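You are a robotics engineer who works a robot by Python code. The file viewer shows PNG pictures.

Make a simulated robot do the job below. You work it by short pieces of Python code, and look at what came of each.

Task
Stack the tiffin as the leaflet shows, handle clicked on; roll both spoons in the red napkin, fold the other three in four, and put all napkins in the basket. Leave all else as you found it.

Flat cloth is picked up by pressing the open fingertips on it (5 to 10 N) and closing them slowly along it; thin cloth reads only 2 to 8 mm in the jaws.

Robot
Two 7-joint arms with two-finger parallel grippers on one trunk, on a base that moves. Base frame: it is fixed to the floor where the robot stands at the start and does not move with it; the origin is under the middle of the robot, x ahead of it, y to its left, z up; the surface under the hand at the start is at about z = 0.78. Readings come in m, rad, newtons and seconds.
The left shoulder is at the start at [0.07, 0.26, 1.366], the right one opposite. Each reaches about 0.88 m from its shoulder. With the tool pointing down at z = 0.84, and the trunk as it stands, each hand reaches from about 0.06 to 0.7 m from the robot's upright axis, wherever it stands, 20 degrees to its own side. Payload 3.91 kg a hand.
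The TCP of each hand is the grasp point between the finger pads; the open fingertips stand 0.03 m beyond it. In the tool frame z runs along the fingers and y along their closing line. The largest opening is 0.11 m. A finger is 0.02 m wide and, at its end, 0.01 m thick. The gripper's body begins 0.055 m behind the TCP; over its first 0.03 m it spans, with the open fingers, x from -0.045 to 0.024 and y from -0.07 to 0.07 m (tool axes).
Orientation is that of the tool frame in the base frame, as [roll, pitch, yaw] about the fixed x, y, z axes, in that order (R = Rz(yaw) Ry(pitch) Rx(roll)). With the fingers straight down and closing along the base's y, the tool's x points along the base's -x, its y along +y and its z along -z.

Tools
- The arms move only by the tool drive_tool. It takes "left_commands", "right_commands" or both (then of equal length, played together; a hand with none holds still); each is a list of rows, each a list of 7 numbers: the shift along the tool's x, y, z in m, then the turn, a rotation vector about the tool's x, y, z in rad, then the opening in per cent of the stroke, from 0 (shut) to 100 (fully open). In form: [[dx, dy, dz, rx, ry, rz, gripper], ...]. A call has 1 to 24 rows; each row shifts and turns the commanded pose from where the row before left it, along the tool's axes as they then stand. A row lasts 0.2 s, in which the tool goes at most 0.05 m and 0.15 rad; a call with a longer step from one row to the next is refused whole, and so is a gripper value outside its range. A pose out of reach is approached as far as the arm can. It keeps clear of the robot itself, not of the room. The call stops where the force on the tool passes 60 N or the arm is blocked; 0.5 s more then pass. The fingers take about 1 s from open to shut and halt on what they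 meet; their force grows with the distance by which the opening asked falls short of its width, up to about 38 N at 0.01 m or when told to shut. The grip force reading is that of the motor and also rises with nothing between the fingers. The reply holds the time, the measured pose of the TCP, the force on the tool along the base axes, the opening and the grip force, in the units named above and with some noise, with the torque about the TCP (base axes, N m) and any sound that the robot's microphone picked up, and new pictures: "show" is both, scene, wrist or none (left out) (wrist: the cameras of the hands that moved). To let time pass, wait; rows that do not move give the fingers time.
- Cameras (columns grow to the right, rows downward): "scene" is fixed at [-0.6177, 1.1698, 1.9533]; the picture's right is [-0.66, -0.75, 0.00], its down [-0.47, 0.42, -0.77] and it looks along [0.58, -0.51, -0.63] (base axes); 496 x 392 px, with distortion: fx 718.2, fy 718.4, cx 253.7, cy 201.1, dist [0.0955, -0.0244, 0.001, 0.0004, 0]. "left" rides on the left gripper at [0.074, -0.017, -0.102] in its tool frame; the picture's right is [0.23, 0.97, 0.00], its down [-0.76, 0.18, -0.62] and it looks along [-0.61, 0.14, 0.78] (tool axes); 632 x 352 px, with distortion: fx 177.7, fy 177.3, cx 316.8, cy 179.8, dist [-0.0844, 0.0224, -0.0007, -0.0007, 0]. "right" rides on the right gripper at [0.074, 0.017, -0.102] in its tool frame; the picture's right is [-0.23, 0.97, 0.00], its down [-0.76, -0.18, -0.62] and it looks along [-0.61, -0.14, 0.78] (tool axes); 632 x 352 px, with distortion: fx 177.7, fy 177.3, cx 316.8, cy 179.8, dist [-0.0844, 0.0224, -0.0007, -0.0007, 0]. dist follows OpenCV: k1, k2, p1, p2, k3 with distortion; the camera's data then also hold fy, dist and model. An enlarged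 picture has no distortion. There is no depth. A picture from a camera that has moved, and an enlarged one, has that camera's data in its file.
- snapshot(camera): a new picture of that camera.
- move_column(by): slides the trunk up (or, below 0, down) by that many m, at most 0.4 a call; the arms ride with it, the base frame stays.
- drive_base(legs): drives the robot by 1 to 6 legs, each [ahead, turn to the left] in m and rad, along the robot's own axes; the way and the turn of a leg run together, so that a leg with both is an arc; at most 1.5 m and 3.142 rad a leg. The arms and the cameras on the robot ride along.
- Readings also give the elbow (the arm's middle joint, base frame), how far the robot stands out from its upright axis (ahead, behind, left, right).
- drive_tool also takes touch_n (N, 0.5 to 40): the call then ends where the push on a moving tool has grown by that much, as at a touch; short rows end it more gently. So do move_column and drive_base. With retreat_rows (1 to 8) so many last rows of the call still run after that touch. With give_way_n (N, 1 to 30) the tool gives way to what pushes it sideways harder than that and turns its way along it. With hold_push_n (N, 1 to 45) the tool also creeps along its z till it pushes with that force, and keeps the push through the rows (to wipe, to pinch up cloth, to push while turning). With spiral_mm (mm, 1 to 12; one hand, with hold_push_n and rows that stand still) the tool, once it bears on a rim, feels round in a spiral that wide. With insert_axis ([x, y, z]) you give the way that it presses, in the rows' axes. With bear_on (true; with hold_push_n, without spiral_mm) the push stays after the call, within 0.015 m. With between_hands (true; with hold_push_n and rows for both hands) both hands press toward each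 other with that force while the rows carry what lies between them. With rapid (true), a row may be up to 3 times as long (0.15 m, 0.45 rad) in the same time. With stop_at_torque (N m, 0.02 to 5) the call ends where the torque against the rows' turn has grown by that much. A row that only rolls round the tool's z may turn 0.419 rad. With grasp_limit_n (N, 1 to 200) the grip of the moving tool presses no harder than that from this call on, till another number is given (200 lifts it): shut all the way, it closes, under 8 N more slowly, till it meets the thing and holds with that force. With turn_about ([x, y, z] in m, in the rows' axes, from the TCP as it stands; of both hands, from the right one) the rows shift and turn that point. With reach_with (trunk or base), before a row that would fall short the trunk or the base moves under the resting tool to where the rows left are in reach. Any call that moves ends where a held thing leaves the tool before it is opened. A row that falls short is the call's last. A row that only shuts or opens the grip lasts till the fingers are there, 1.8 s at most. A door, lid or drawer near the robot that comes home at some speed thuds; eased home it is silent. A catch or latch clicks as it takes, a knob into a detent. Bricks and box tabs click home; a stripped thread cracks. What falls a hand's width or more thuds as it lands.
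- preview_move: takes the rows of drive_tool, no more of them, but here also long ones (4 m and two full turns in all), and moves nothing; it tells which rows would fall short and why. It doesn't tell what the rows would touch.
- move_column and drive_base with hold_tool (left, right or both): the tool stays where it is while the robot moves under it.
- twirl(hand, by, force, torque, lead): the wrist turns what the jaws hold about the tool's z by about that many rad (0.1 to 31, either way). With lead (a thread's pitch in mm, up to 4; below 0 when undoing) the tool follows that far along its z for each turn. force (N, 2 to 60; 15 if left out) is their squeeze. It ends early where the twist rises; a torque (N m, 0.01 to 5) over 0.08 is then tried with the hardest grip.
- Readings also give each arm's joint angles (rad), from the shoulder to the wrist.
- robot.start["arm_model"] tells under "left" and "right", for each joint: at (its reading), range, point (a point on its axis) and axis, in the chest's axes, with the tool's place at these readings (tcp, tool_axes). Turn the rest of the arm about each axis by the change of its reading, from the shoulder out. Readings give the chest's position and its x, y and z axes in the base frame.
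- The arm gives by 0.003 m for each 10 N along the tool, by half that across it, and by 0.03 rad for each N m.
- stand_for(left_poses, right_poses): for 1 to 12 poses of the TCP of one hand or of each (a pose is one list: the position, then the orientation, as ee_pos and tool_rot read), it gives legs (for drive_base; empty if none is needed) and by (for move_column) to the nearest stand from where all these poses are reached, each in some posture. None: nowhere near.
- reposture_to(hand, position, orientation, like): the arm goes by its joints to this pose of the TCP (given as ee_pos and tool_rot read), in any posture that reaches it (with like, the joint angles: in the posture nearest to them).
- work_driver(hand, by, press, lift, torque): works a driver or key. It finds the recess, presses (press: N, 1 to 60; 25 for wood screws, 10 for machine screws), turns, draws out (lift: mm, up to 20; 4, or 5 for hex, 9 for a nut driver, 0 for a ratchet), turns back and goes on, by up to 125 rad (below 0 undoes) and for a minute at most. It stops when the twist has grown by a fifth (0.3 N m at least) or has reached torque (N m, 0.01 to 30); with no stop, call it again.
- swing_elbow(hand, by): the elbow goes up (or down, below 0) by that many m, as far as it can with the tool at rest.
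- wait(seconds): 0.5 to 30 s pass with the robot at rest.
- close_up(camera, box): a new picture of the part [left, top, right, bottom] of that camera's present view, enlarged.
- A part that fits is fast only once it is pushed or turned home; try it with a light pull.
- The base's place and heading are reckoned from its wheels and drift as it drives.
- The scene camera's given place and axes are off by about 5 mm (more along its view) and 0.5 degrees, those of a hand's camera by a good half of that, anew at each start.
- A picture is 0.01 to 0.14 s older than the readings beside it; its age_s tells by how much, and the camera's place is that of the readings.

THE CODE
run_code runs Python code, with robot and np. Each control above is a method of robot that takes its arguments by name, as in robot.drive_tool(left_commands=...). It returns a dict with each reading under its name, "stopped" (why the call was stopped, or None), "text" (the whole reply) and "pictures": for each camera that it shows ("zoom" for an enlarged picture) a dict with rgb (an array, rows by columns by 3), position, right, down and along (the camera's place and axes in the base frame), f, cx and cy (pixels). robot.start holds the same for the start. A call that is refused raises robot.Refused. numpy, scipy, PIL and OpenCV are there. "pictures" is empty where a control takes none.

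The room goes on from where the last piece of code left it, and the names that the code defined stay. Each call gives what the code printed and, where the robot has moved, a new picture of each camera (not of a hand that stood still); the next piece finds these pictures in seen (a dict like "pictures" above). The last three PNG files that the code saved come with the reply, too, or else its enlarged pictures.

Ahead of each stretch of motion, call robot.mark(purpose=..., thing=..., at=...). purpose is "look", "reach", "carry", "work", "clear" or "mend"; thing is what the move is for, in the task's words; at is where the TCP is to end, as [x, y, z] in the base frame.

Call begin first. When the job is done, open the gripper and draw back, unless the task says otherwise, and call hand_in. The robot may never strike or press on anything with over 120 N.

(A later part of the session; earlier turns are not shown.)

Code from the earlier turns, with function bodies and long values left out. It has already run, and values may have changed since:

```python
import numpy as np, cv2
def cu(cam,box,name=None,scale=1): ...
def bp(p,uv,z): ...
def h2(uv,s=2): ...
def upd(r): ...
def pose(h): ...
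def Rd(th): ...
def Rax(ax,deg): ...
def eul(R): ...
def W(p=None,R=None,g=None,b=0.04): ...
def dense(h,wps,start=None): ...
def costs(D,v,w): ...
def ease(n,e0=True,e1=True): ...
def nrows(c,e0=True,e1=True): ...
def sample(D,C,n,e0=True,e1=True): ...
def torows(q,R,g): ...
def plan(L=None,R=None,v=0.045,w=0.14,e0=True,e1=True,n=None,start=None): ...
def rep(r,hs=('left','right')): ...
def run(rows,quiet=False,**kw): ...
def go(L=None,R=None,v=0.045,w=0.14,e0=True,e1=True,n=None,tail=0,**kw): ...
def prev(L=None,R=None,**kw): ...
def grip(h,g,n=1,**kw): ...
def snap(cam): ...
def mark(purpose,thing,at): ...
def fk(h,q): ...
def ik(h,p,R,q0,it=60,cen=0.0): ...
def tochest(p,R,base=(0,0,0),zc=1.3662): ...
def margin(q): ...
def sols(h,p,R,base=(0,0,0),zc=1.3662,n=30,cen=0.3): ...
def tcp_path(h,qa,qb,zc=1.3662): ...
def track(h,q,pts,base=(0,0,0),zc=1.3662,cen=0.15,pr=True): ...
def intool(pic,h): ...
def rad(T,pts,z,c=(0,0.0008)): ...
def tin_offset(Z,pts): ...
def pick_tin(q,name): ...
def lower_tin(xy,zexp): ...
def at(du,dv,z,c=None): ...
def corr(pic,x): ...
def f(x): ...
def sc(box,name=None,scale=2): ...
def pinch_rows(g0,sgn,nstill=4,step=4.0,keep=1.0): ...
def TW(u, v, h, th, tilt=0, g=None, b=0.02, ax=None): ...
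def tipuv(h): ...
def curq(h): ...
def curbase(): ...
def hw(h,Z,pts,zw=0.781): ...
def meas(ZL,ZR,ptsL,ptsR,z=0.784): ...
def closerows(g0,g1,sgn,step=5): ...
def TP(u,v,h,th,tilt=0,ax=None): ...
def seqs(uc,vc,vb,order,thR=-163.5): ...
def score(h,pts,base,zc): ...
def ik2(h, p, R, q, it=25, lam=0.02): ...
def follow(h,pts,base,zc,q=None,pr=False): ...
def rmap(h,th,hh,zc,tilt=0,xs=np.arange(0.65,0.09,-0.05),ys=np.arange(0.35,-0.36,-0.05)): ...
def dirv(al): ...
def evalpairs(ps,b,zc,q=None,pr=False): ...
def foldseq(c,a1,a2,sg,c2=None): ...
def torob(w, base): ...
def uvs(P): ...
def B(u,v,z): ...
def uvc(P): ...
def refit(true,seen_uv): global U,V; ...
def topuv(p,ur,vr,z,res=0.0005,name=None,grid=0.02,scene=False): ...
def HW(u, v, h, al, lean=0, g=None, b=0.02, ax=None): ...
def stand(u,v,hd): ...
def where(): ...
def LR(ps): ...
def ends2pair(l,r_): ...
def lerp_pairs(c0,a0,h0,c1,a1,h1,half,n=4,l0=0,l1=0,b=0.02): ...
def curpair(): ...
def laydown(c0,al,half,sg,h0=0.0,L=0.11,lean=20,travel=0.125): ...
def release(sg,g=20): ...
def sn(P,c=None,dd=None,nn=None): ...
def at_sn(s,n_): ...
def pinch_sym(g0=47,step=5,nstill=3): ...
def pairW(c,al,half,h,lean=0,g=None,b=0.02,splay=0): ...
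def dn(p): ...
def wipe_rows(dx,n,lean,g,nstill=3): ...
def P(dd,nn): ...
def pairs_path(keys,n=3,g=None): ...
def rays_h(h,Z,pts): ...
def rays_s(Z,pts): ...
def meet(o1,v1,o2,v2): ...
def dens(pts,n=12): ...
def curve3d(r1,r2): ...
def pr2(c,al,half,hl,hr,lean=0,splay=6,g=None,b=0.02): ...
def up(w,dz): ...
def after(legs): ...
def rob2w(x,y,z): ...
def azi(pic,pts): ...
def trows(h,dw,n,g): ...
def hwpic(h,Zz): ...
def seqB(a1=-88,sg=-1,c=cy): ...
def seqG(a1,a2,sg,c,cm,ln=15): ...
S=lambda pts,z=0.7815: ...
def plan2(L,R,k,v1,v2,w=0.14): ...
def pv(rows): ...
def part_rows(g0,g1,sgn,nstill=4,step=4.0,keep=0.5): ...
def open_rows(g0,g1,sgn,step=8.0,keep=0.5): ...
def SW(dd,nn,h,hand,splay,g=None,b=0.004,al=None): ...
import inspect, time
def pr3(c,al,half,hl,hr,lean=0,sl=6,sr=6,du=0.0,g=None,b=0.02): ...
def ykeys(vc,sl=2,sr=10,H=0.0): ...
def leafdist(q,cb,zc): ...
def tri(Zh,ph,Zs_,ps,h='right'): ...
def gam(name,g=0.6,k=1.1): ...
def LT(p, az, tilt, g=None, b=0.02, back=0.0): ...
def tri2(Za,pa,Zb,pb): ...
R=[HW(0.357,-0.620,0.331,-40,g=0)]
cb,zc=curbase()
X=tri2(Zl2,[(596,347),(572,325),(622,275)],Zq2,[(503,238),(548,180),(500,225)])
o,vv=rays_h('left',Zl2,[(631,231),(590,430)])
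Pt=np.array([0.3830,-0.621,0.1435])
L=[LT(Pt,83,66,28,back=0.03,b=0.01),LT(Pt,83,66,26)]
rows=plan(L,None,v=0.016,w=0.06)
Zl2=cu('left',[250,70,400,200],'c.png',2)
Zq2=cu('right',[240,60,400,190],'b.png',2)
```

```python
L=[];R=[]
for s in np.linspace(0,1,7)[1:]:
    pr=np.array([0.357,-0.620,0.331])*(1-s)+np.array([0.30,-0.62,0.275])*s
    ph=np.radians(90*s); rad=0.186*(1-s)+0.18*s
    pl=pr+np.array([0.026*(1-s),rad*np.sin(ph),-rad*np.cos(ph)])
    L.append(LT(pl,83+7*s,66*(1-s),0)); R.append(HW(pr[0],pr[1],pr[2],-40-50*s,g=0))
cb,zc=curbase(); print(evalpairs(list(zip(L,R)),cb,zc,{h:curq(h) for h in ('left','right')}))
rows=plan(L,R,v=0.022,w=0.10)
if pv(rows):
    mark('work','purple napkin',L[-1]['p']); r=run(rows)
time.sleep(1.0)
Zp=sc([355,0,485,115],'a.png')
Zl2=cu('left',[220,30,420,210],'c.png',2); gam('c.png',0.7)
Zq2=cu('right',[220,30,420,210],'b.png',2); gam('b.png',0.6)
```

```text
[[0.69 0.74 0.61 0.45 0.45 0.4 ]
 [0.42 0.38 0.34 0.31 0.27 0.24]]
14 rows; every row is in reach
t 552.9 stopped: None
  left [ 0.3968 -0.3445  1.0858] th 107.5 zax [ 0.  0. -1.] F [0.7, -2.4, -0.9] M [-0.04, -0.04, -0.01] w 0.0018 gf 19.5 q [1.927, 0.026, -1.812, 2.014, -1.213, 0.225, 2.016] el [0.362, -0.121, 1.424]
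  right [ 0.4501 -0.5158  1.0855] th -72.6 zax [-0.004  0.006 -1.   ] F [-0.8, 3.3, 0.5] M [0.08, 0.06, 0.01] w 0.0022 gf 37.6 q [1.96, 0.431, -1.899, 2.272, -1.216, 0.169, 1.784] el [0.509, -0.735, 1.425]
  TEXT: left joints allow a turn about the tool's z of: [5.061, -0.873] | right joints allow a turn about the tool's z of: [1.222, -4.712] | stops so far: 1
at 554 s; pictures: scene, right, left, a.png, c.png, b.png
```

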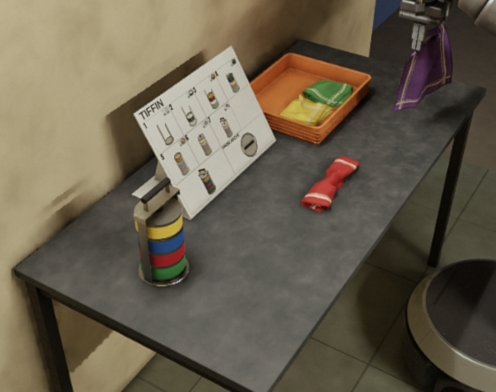

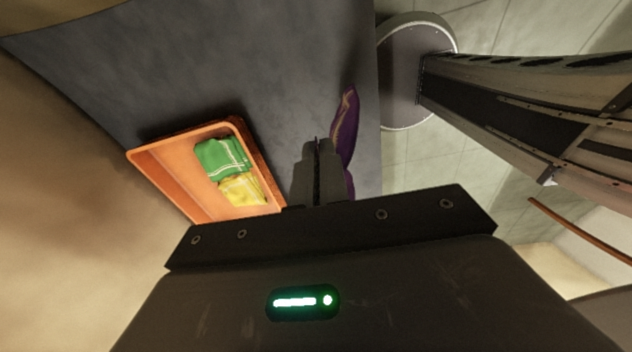

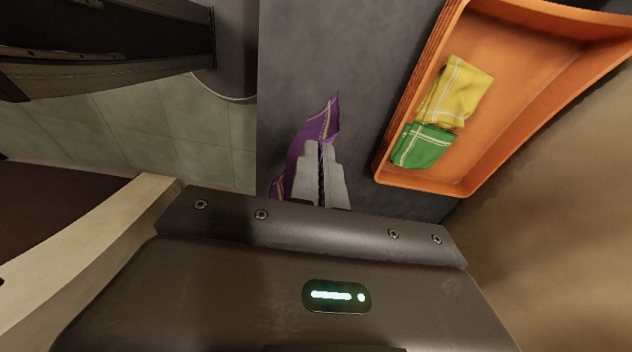

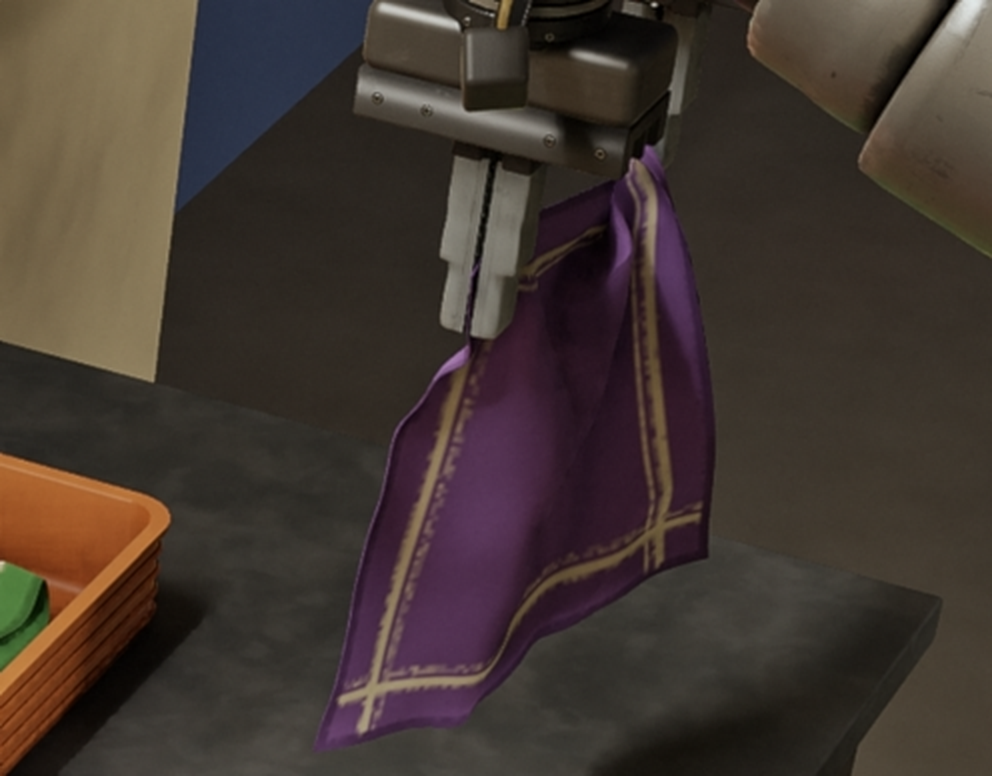

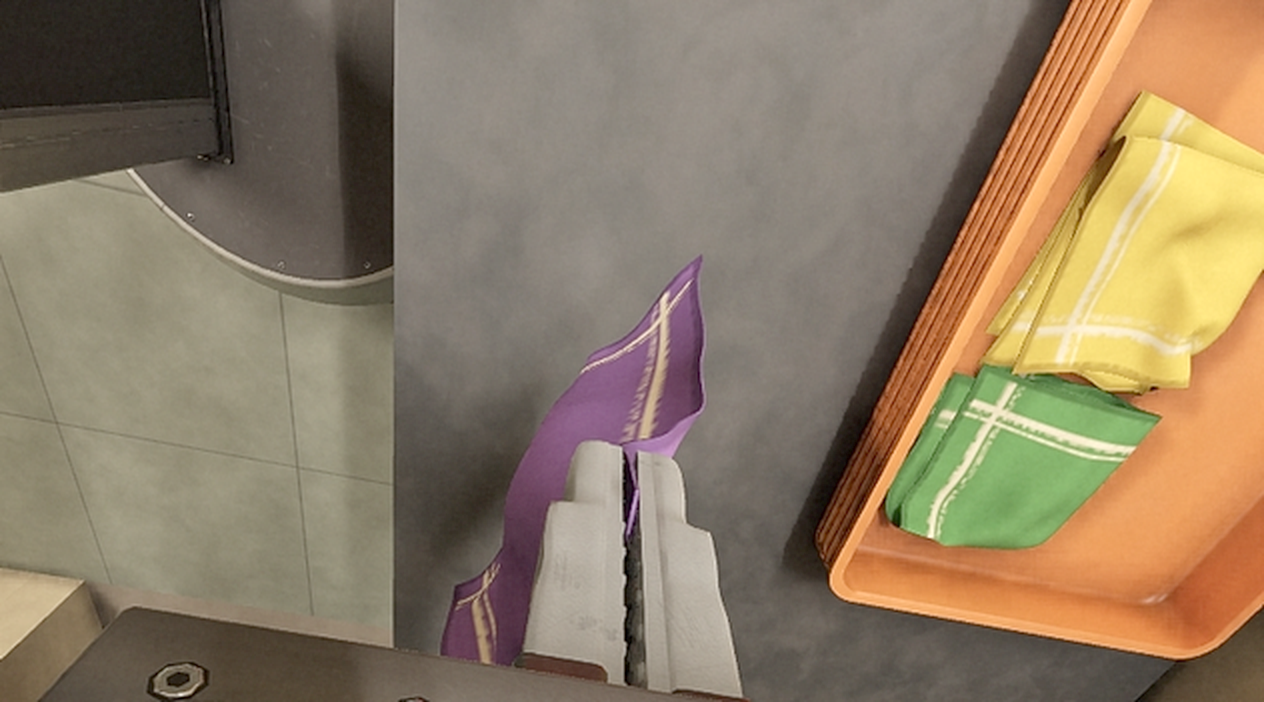

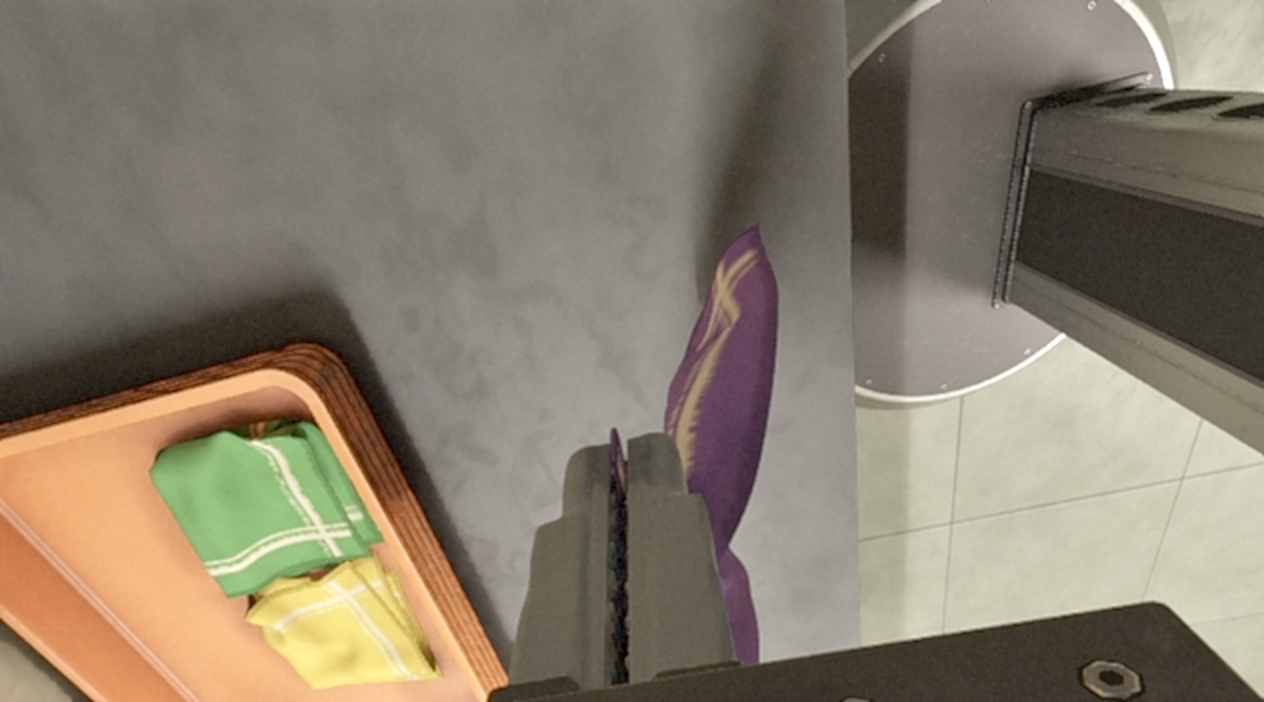

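```python
tri(Zl2,[(701,255),(455,586)],Zp,[(316,750),(708,557)],'left')
tri(Zq2,[(757,226)],Zp,[(708,557)],'right')
vc=-0.53; hf=0.0875
def kk(u,h,lean,du,dh): return pr3((u,vc),0,hf,h,h+dh,lean,0,0,du,g=0)
KK=[kk(0.21,0.265,15,0,-0.01),kk(0.15,0.235,25,0,-0.02),kk(0.17,0.21,24,0,-0.02),kk(0.23,0.20,22,-0.002,-0.02),kk(0.32,0.135,17,-0.01,-0.017),kk(0.395,0.06,14,-0.017,-0.01),kk(0.435,0.016,14,-0.022,0)]
cb,zc=curbase(); print(evalpairs(KK,cb,zc,{h:curq(h) for h in ('left','right')}))
print('edge',hw('left',Zl2,[(394,100),(394,400)],0.78),hw('right',Zq2,[(850,100),(858,600)],0.78))
```

```text
[ 0.3338 -0.4226  0.0773] -0.0008
[ 0.2404 -0.6292  0.0988] -0.0048
[ 0.24   -0.6294  0.1001] -0.0033
[[0.4  0.36 0.41 0.42 0.37 0.27 0.1 ]
 [0.13 0.1  0.19 0.37 0.41 0.41 0.4 ]]
edge [[ 0.1745 -0.404   0.78  ]
 [ 0.1783 -0.5638  0.78  ]] [[ 0.1764 -0.6538  0.78  ]
 [ 0.1716 -0.3179  0.78  ]]
at 554 s; pictures: none, as the robot has not moved
```

```python
KK=[kk(0.20,0.245,17,0,-0.008),kk(0.135,0.215,27,0.003,-0.014),kk(0.145,0.182,27,0.003,-0.016),kk(0.22,0.168,22,0,-0.016),kk(0.305,0.115,17,-0.007,-0.013),kk(0.378,0.055,14,-0.012,-0.007),kk(0.418,0.016,14,-0.016,0)]
print(evalpairs(KK,cb,zc,{h:curq(h) for h in ('left','right')}))
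rows=plan2([k[0] for k in KK],[k[1] for k in KK],4,0.03,0.024,w=0.1)
if pv(rows):
    mark('work','purple napkin',KK[-1][0]['p']); r=run(rows)
Zp=sc([355,55,485,155],'a.png')
Zl2=cu('left',[140,30,420,230],'c.png',2); gam('c.png',0.7)
Zq2=cu('right',[220,30,500,230],'b.png',2); gam('b.png',0.6)
```

```text
[[0.4  0.36 0.4  0.4  0.37 0.29 0.17]
 [0.14 0.11 0.19 0.39 0.42 0.41 0.4 ]]
23 rows; every row is in reach
t 559.0 stopped: None
  left [ 0.5169 -0.3105  0.8247] th 106.8 zax [-0.235 -0.069 -0.97 ] F [-0.2, -0.5, 0.0] M [-0.06, -0.05, 0.02] w 0.0018 gf 19.1 q [1.356, -0.237, -2.255, 0.763, -1.07, 0.506, 1.138] el [0.379, -0.211, 1.202]
  right [ 0.5556 -0.4841  0.8256] th -72.9 zax [-0.228 -0.075 -0.971] F [-0.1, 1.1, 0.0] M [0.02, 0.04, -0.02] w 0.0022 gf 38.1 q [1.429, 0.157, -2.21, 1.203, -1.023, 0.302, 1.075] el [0.519, -0.631, 1.227]
  TEXT: left joints allow a turn about the tool's z of: [4.363, -2.443] | right joints allow a turn about the tool's z of: [2.094, -4.189] | stops so far: 1
at 559 s; pictures: scene, right, left, a.png, c.png, b.png
```

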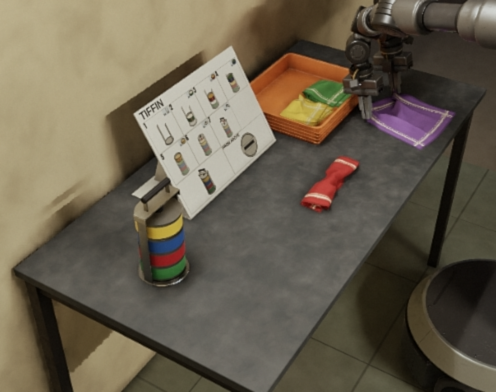

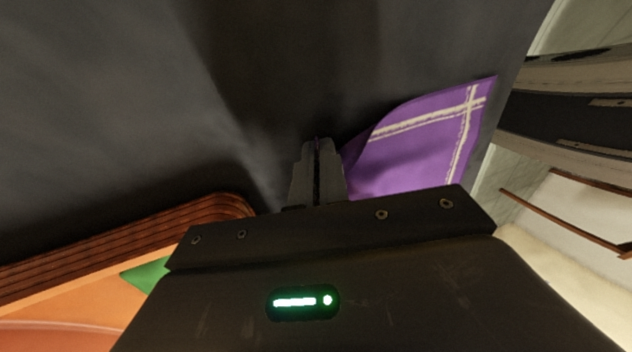

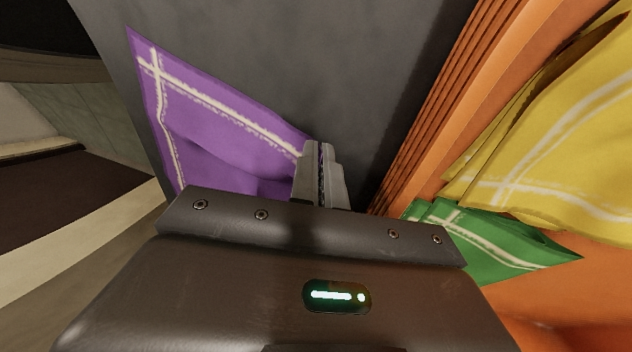

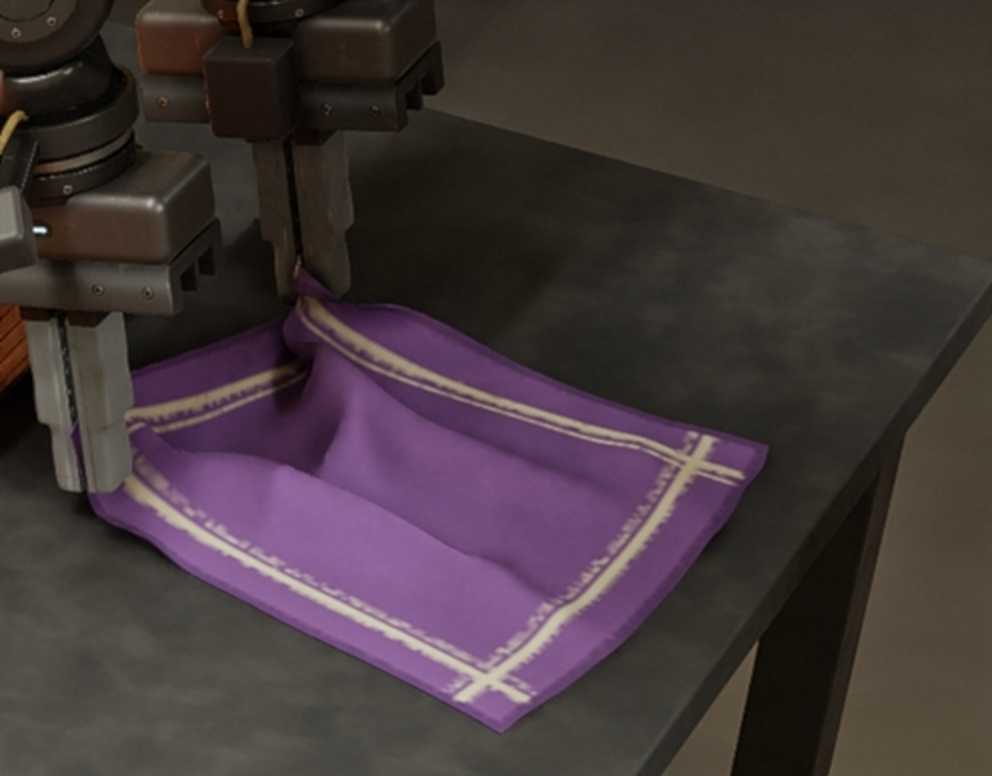

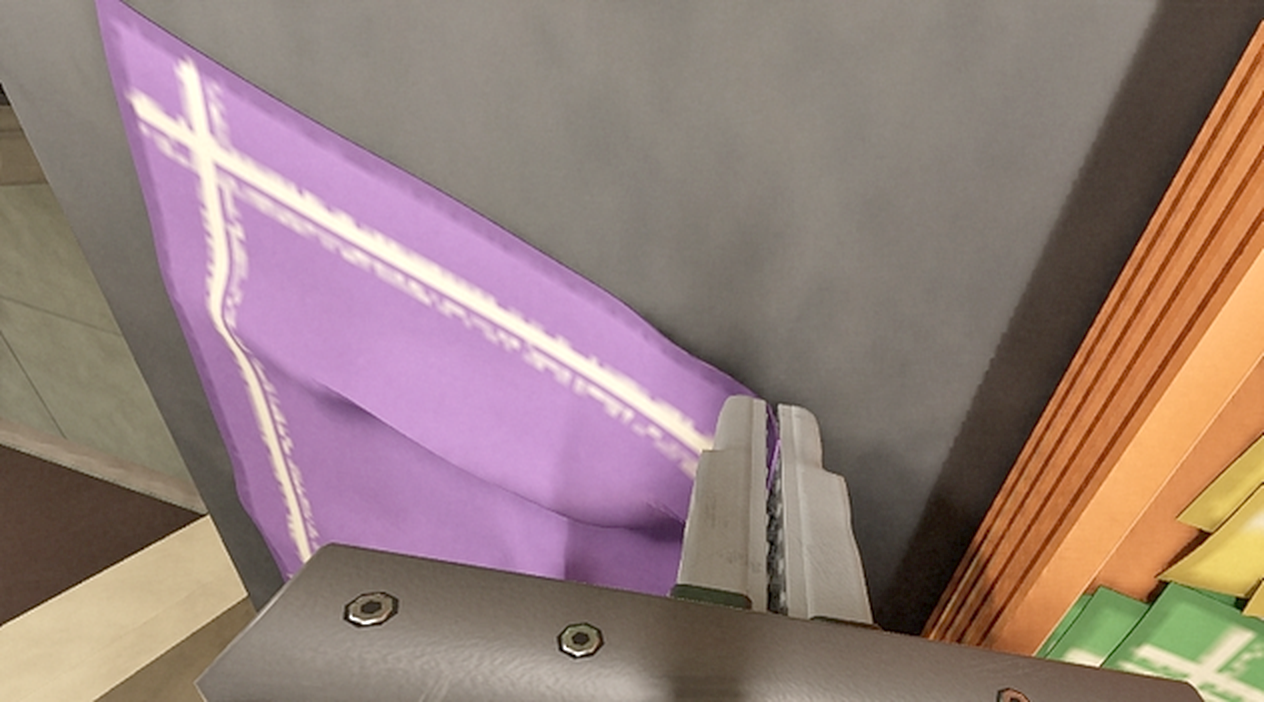

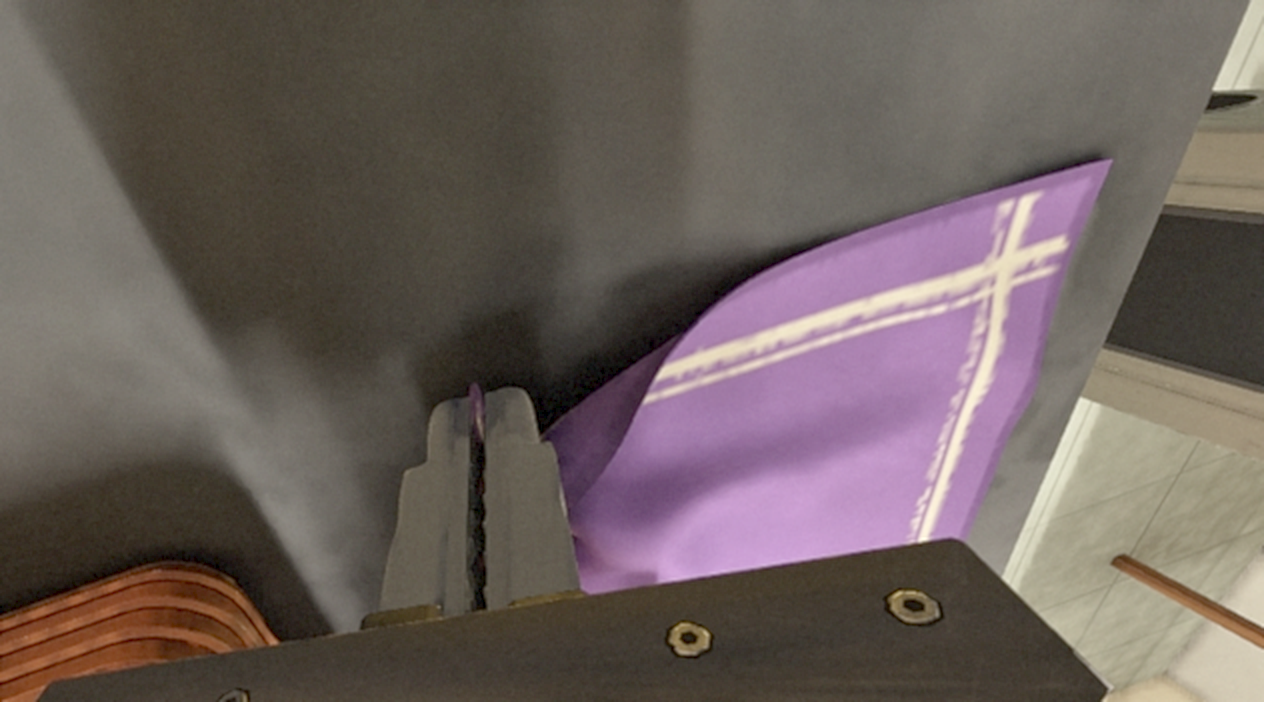

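```python
e0=pr3((0.428,vc),0,hf+0.004,0.018,0.018,14,0,0,-0.016,g=22)
e1=pr3((0.436,vc),0,hf+0.022,0.035,0.035,10,0,0,-0.012,g=24)
e2=pr3((0.40,vc),0,hf+0.035,0.075,0.075,0,0,0,0.0,g=47)
mark('clear','purple napkin',e2[0]['p'])
r=run(release(+1,22),quiet=True)
rows=plan([e1[0],e2[0]],[e1[1],e2[1]],v=0.016,w=0.08)
if pv(rows): r=run(rows)
Zp=sc([355,55,485,155],'a.png')
Zl2=cu('left',[160,20,420,220],'c.png',2); gam('c.png',0.7)
Zq2=cu('right',[220,20,480,220],'b.png',2); gam('b.png',0.6)
```

```text
8 rows; every row is in reach
t 562.4 stopped: None
  left [ 0.4831 -0.2833  0.8845] th 107.3 zax [ 0.006  0.002 -1.   ] F [-0.2, 0.7, 0.1] M [-0.07, -0.04, 0.0] w 0.05 gf 0.1 q [1.504, 0.051, -2.042, 1.485, -1.093, -0.033, 1.473] el [0.378, -0.104, 1.26]
  right [ 0.5548 -0.5177  0.8858] th -72.9 zax [ 0.006 -0.    -1.   ] F [0.3, 0.0, -0.4] M [0.0, 0.04, -0.02] w 0.0529 gf 0.0 q [1.566, 0.38, -2.14, 1.676, -1.004, -0.068, 1.255] el [0.531, -0.713, 1.28]
  TEXT: left joints allow a turn about the tool's z of: [4.712, -1.571] | right joints allow a turn about the tool's z of: [1.92, -4.363] | stops so far: 1
at 562 s; pictures: scene, right, left, a.png, c.png, b.png
```

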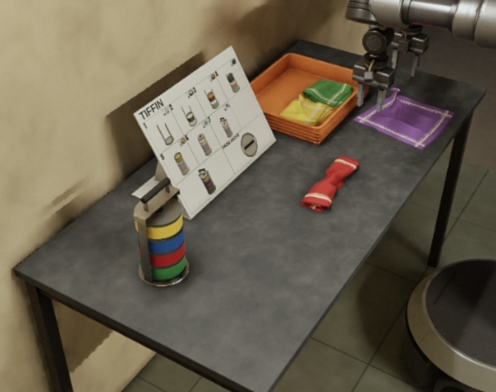

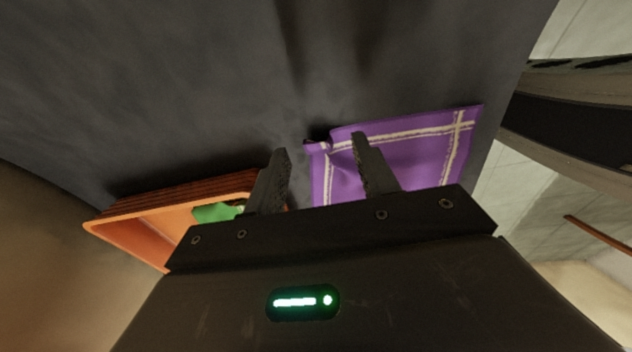

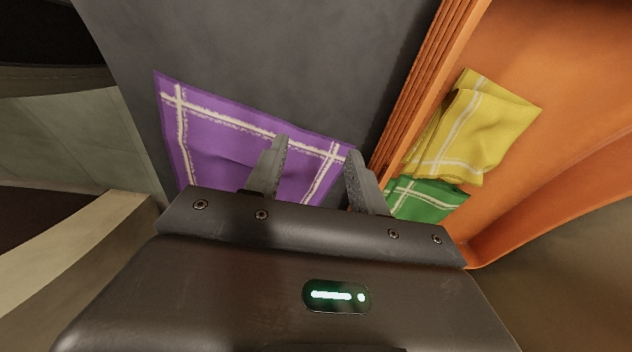

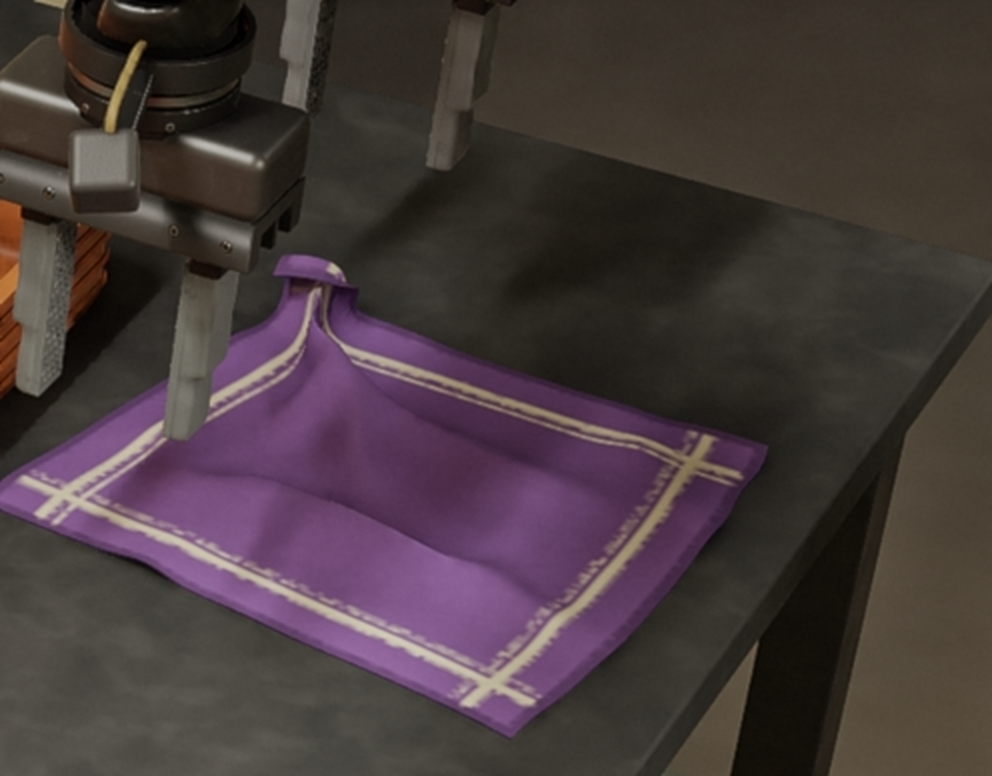

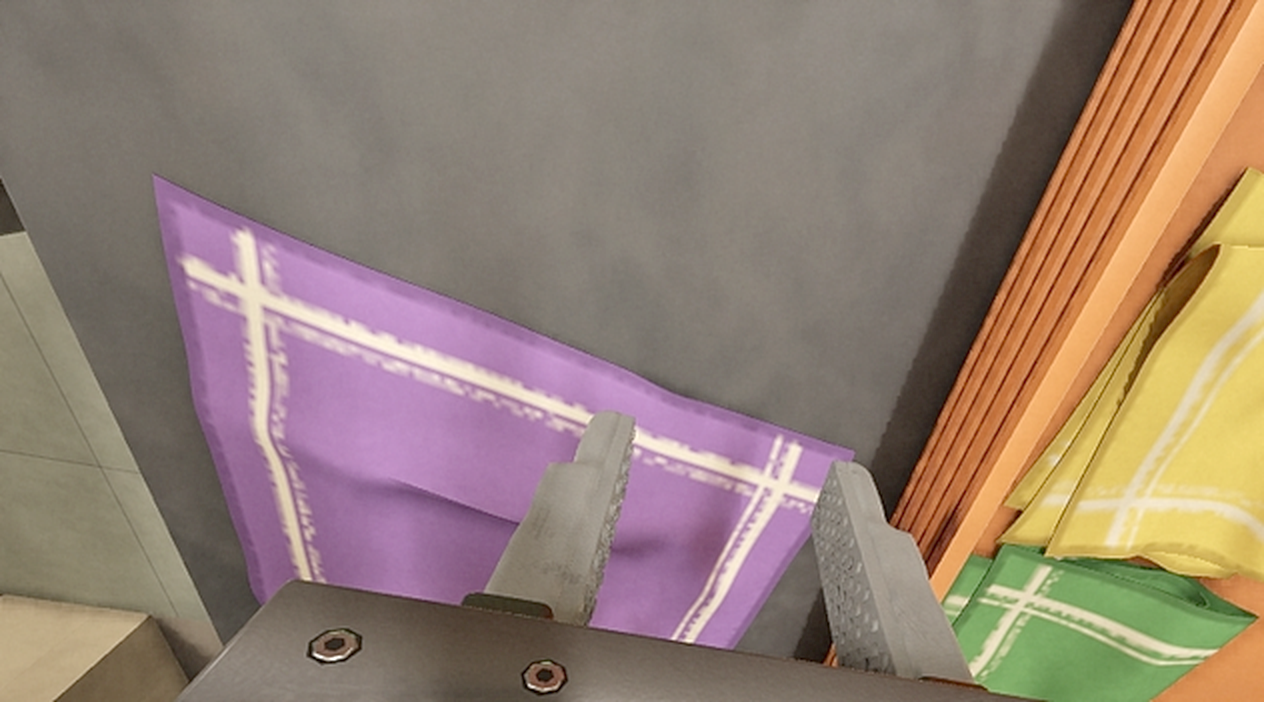

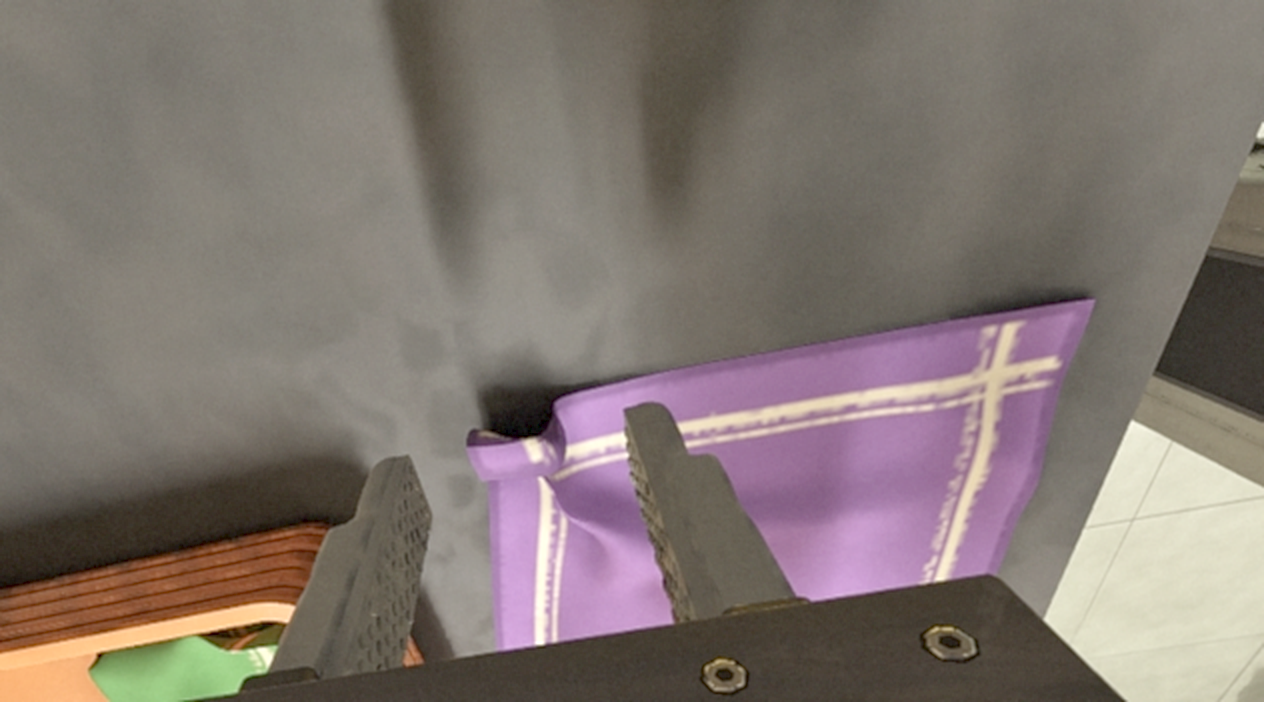

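```python
Zc=sc([382,82,412,108],'a.png'); gam('a.png',0.7)
Zq3=cu('right',[290,120,350,165],'b.png',2); gam('b.png',0.6)
print('left cam',hw('left',Zl2,[(153,173),(853,452),(253,295),(780,488)],0.781))
print('right cam',hw('right',Zq2,[(1094,298),(993,378),(700,365),(570,395),(495,600)],0.781))
print('scene',uvs(bp(Zp,h2([(513,738),(768,446),(-8,497),(487,690),(697,462),(62,495),(400,325),(240,340),(100,425)]),0.781)).round(4))
```

```text
left cam [[ 0.2228 -0.3888  0.781 ]
 [ 0.4565 -0.4274  0.781 ]
 [ 0.2425 -0.4185  0.781 ]
 [ 0.4332 -0.4497  0.781 ]]
right cam [[ 0.2097 -0.632   0.781 ]
 [ 0.2348 -0.61    0.781 ]
 [ 0.3379 -0.6387  0.781 ]
 [ 0.3852 -0.6381  0.781 ]
 [ 0.4378 -0.5448  0.781 ]]
scene [[ 0.2204 -0.3919  0.781 ]
 [ 0.2101 -0.6395  0.781 ]
 [ 0.4562 -0.439   0.781 ]
 [ 0.2404 -0.4164  0.781 ]
 [ 0.23   -0.6128  0.781 ]
 [ 0.4335 -0.4551  0.781 ]
 [ 0.3711 -0.6488  0.781 ]
 [ 0.4221 -0.6023  0.781 ]
 [ 0.4429 -0.5109  0.781 ]]
at 562 s; pictures: a.png, b.png
```

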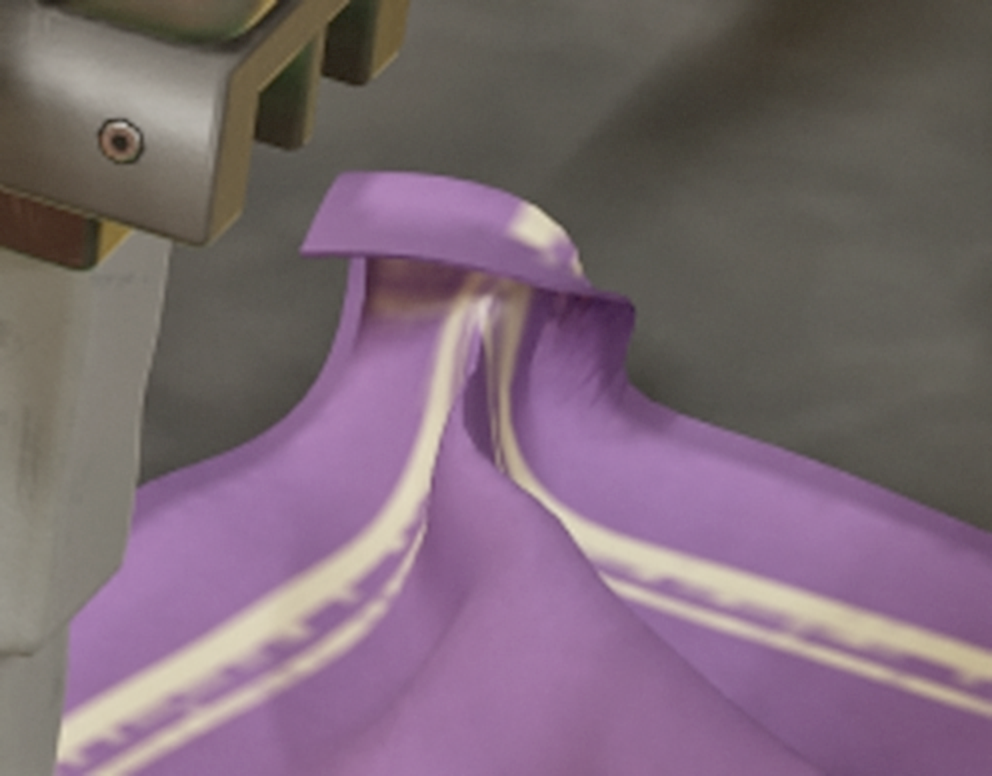

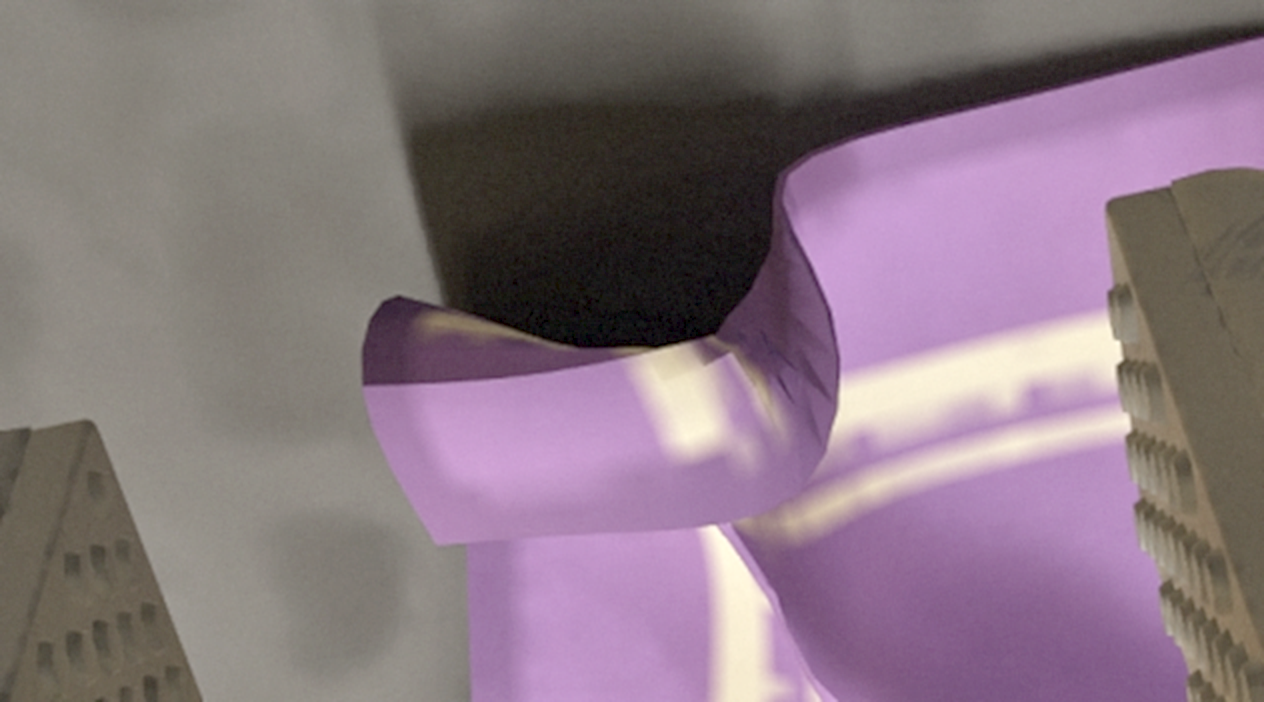

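```python
tri(Zq3,[(437,545),(365,385),(790,170)],Zc,[(302,252),(340,175),(628,385)])
L=[HW(0.345,-0.414,0.03,82,g=47,b=0.02),HW(0.3385,-0.4155,0.006,82,g=47,b=0.003),HW(0.3385,-0.4155,0.0003,82,g=47)]
R=[HW(0.36,-0.59,0.06,-90,g=47,b=0.02),HW(0.342,-0.570,0.02,-90,g=47,b=0.004),HW(0.345,-0.574,0.012,-90,g=47)]
rows=plan2(L,R,1,0.025,0.004); pv(rows)
```

```text
[ 0.4206 -0.6223  0.0227] -0.0033
[ 0.4224 -0.6372  0.0239] -0.0024
[ 0.3888 -0.6397  0.0076] -0.0031
10 rows; every row is in reach
at 562 s; pictures: scene
```

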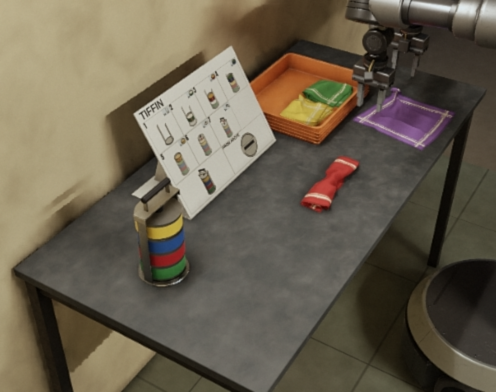

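```python
R=[HW(0.36,-0.595,0.06,-90,g=47,b=0.02),HW(0.345,-0.572,0.022,-90,g=47,b=0.004),HW(0.349,-0.578,0.012,-90,g=47)]
rows=plan2(L,R,1,0.025,0.004)
mark('reach','purple napkin',R[-1]['p']); r=run(rows)
R=[HW(0.361,-0.598,0.0035,-90,g=47,b=0.005),HW(0.409,-0.662,0.003,-90,g=47,b=0.006),HW(0.405,-0.672,0.022,-90,g=47,b=0.01),HW(0.345,-0.645,0.035,-90,g=47)]
mark('work','purple napkin',R[1]['p']); r=run(plan(None,R,v=0.014))
Zp=sc([345,65,475,160],'a.png')
Zl2=cu('left',[100,20,480,240],'c.png',2); gam('c.png',0.7)
Zq2=cu('right',[150,20,520,240],'b.png',2); gam('b.png',0.6)
```

```text
t 564.7 stopped: None
  left [ 0.4247 -0.31    0.8114] th 99.1 zax [ 0.001 -0.003 -1.   ] F [0.4, 0.6, 1.8] M [-0.06, -0.03, 0.01] w 0.05 gf 0.1 q [1.351, 0.017, -2.108, 1.534, -1.019, -0.199, 1.405] el [0.37, -0.118, 1.202]
  right [ 0.4835 -0.4612  0.8221] th -72.9 zax [ 0.004 -0.001 -1.   ] F [0.2, 0.0, -0.3] M [0.0, 0.01, -0.02] w 0.0529 gf 0.1 q [1.403, 0.209, -2.14, 1.655, -0.981, -0.215, 1.405] el [0.521, -0.65, 1.221]
  TEXT: left joints allow a turn about the tool's z of: [4.538, -1.745] | right joints allow a turn about the tool's z of: [1.745, -4.538] | stops so far: 1
t 568.3 stopped: None
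  right [ 0.5013 -0.5255  0.8449] th -72.9 zax [-0.006 -0.002 -1.   ] F [0.3, 0.1, -0.5] M [-0.02, 0.03, -0.03] w 0.0529 gf 0.1 q [1.436, 0.403, -2.1, 1.773, -1.023, -0.225, 1.314] el [0.526, -0.722, 1.236]
  TEXT: right joints allow a turn about the tool's z of: [1.745, -4.363] | stops so far: 1
at 568 s; pictures: scene, right, left, a.png, c.png, b.png
```

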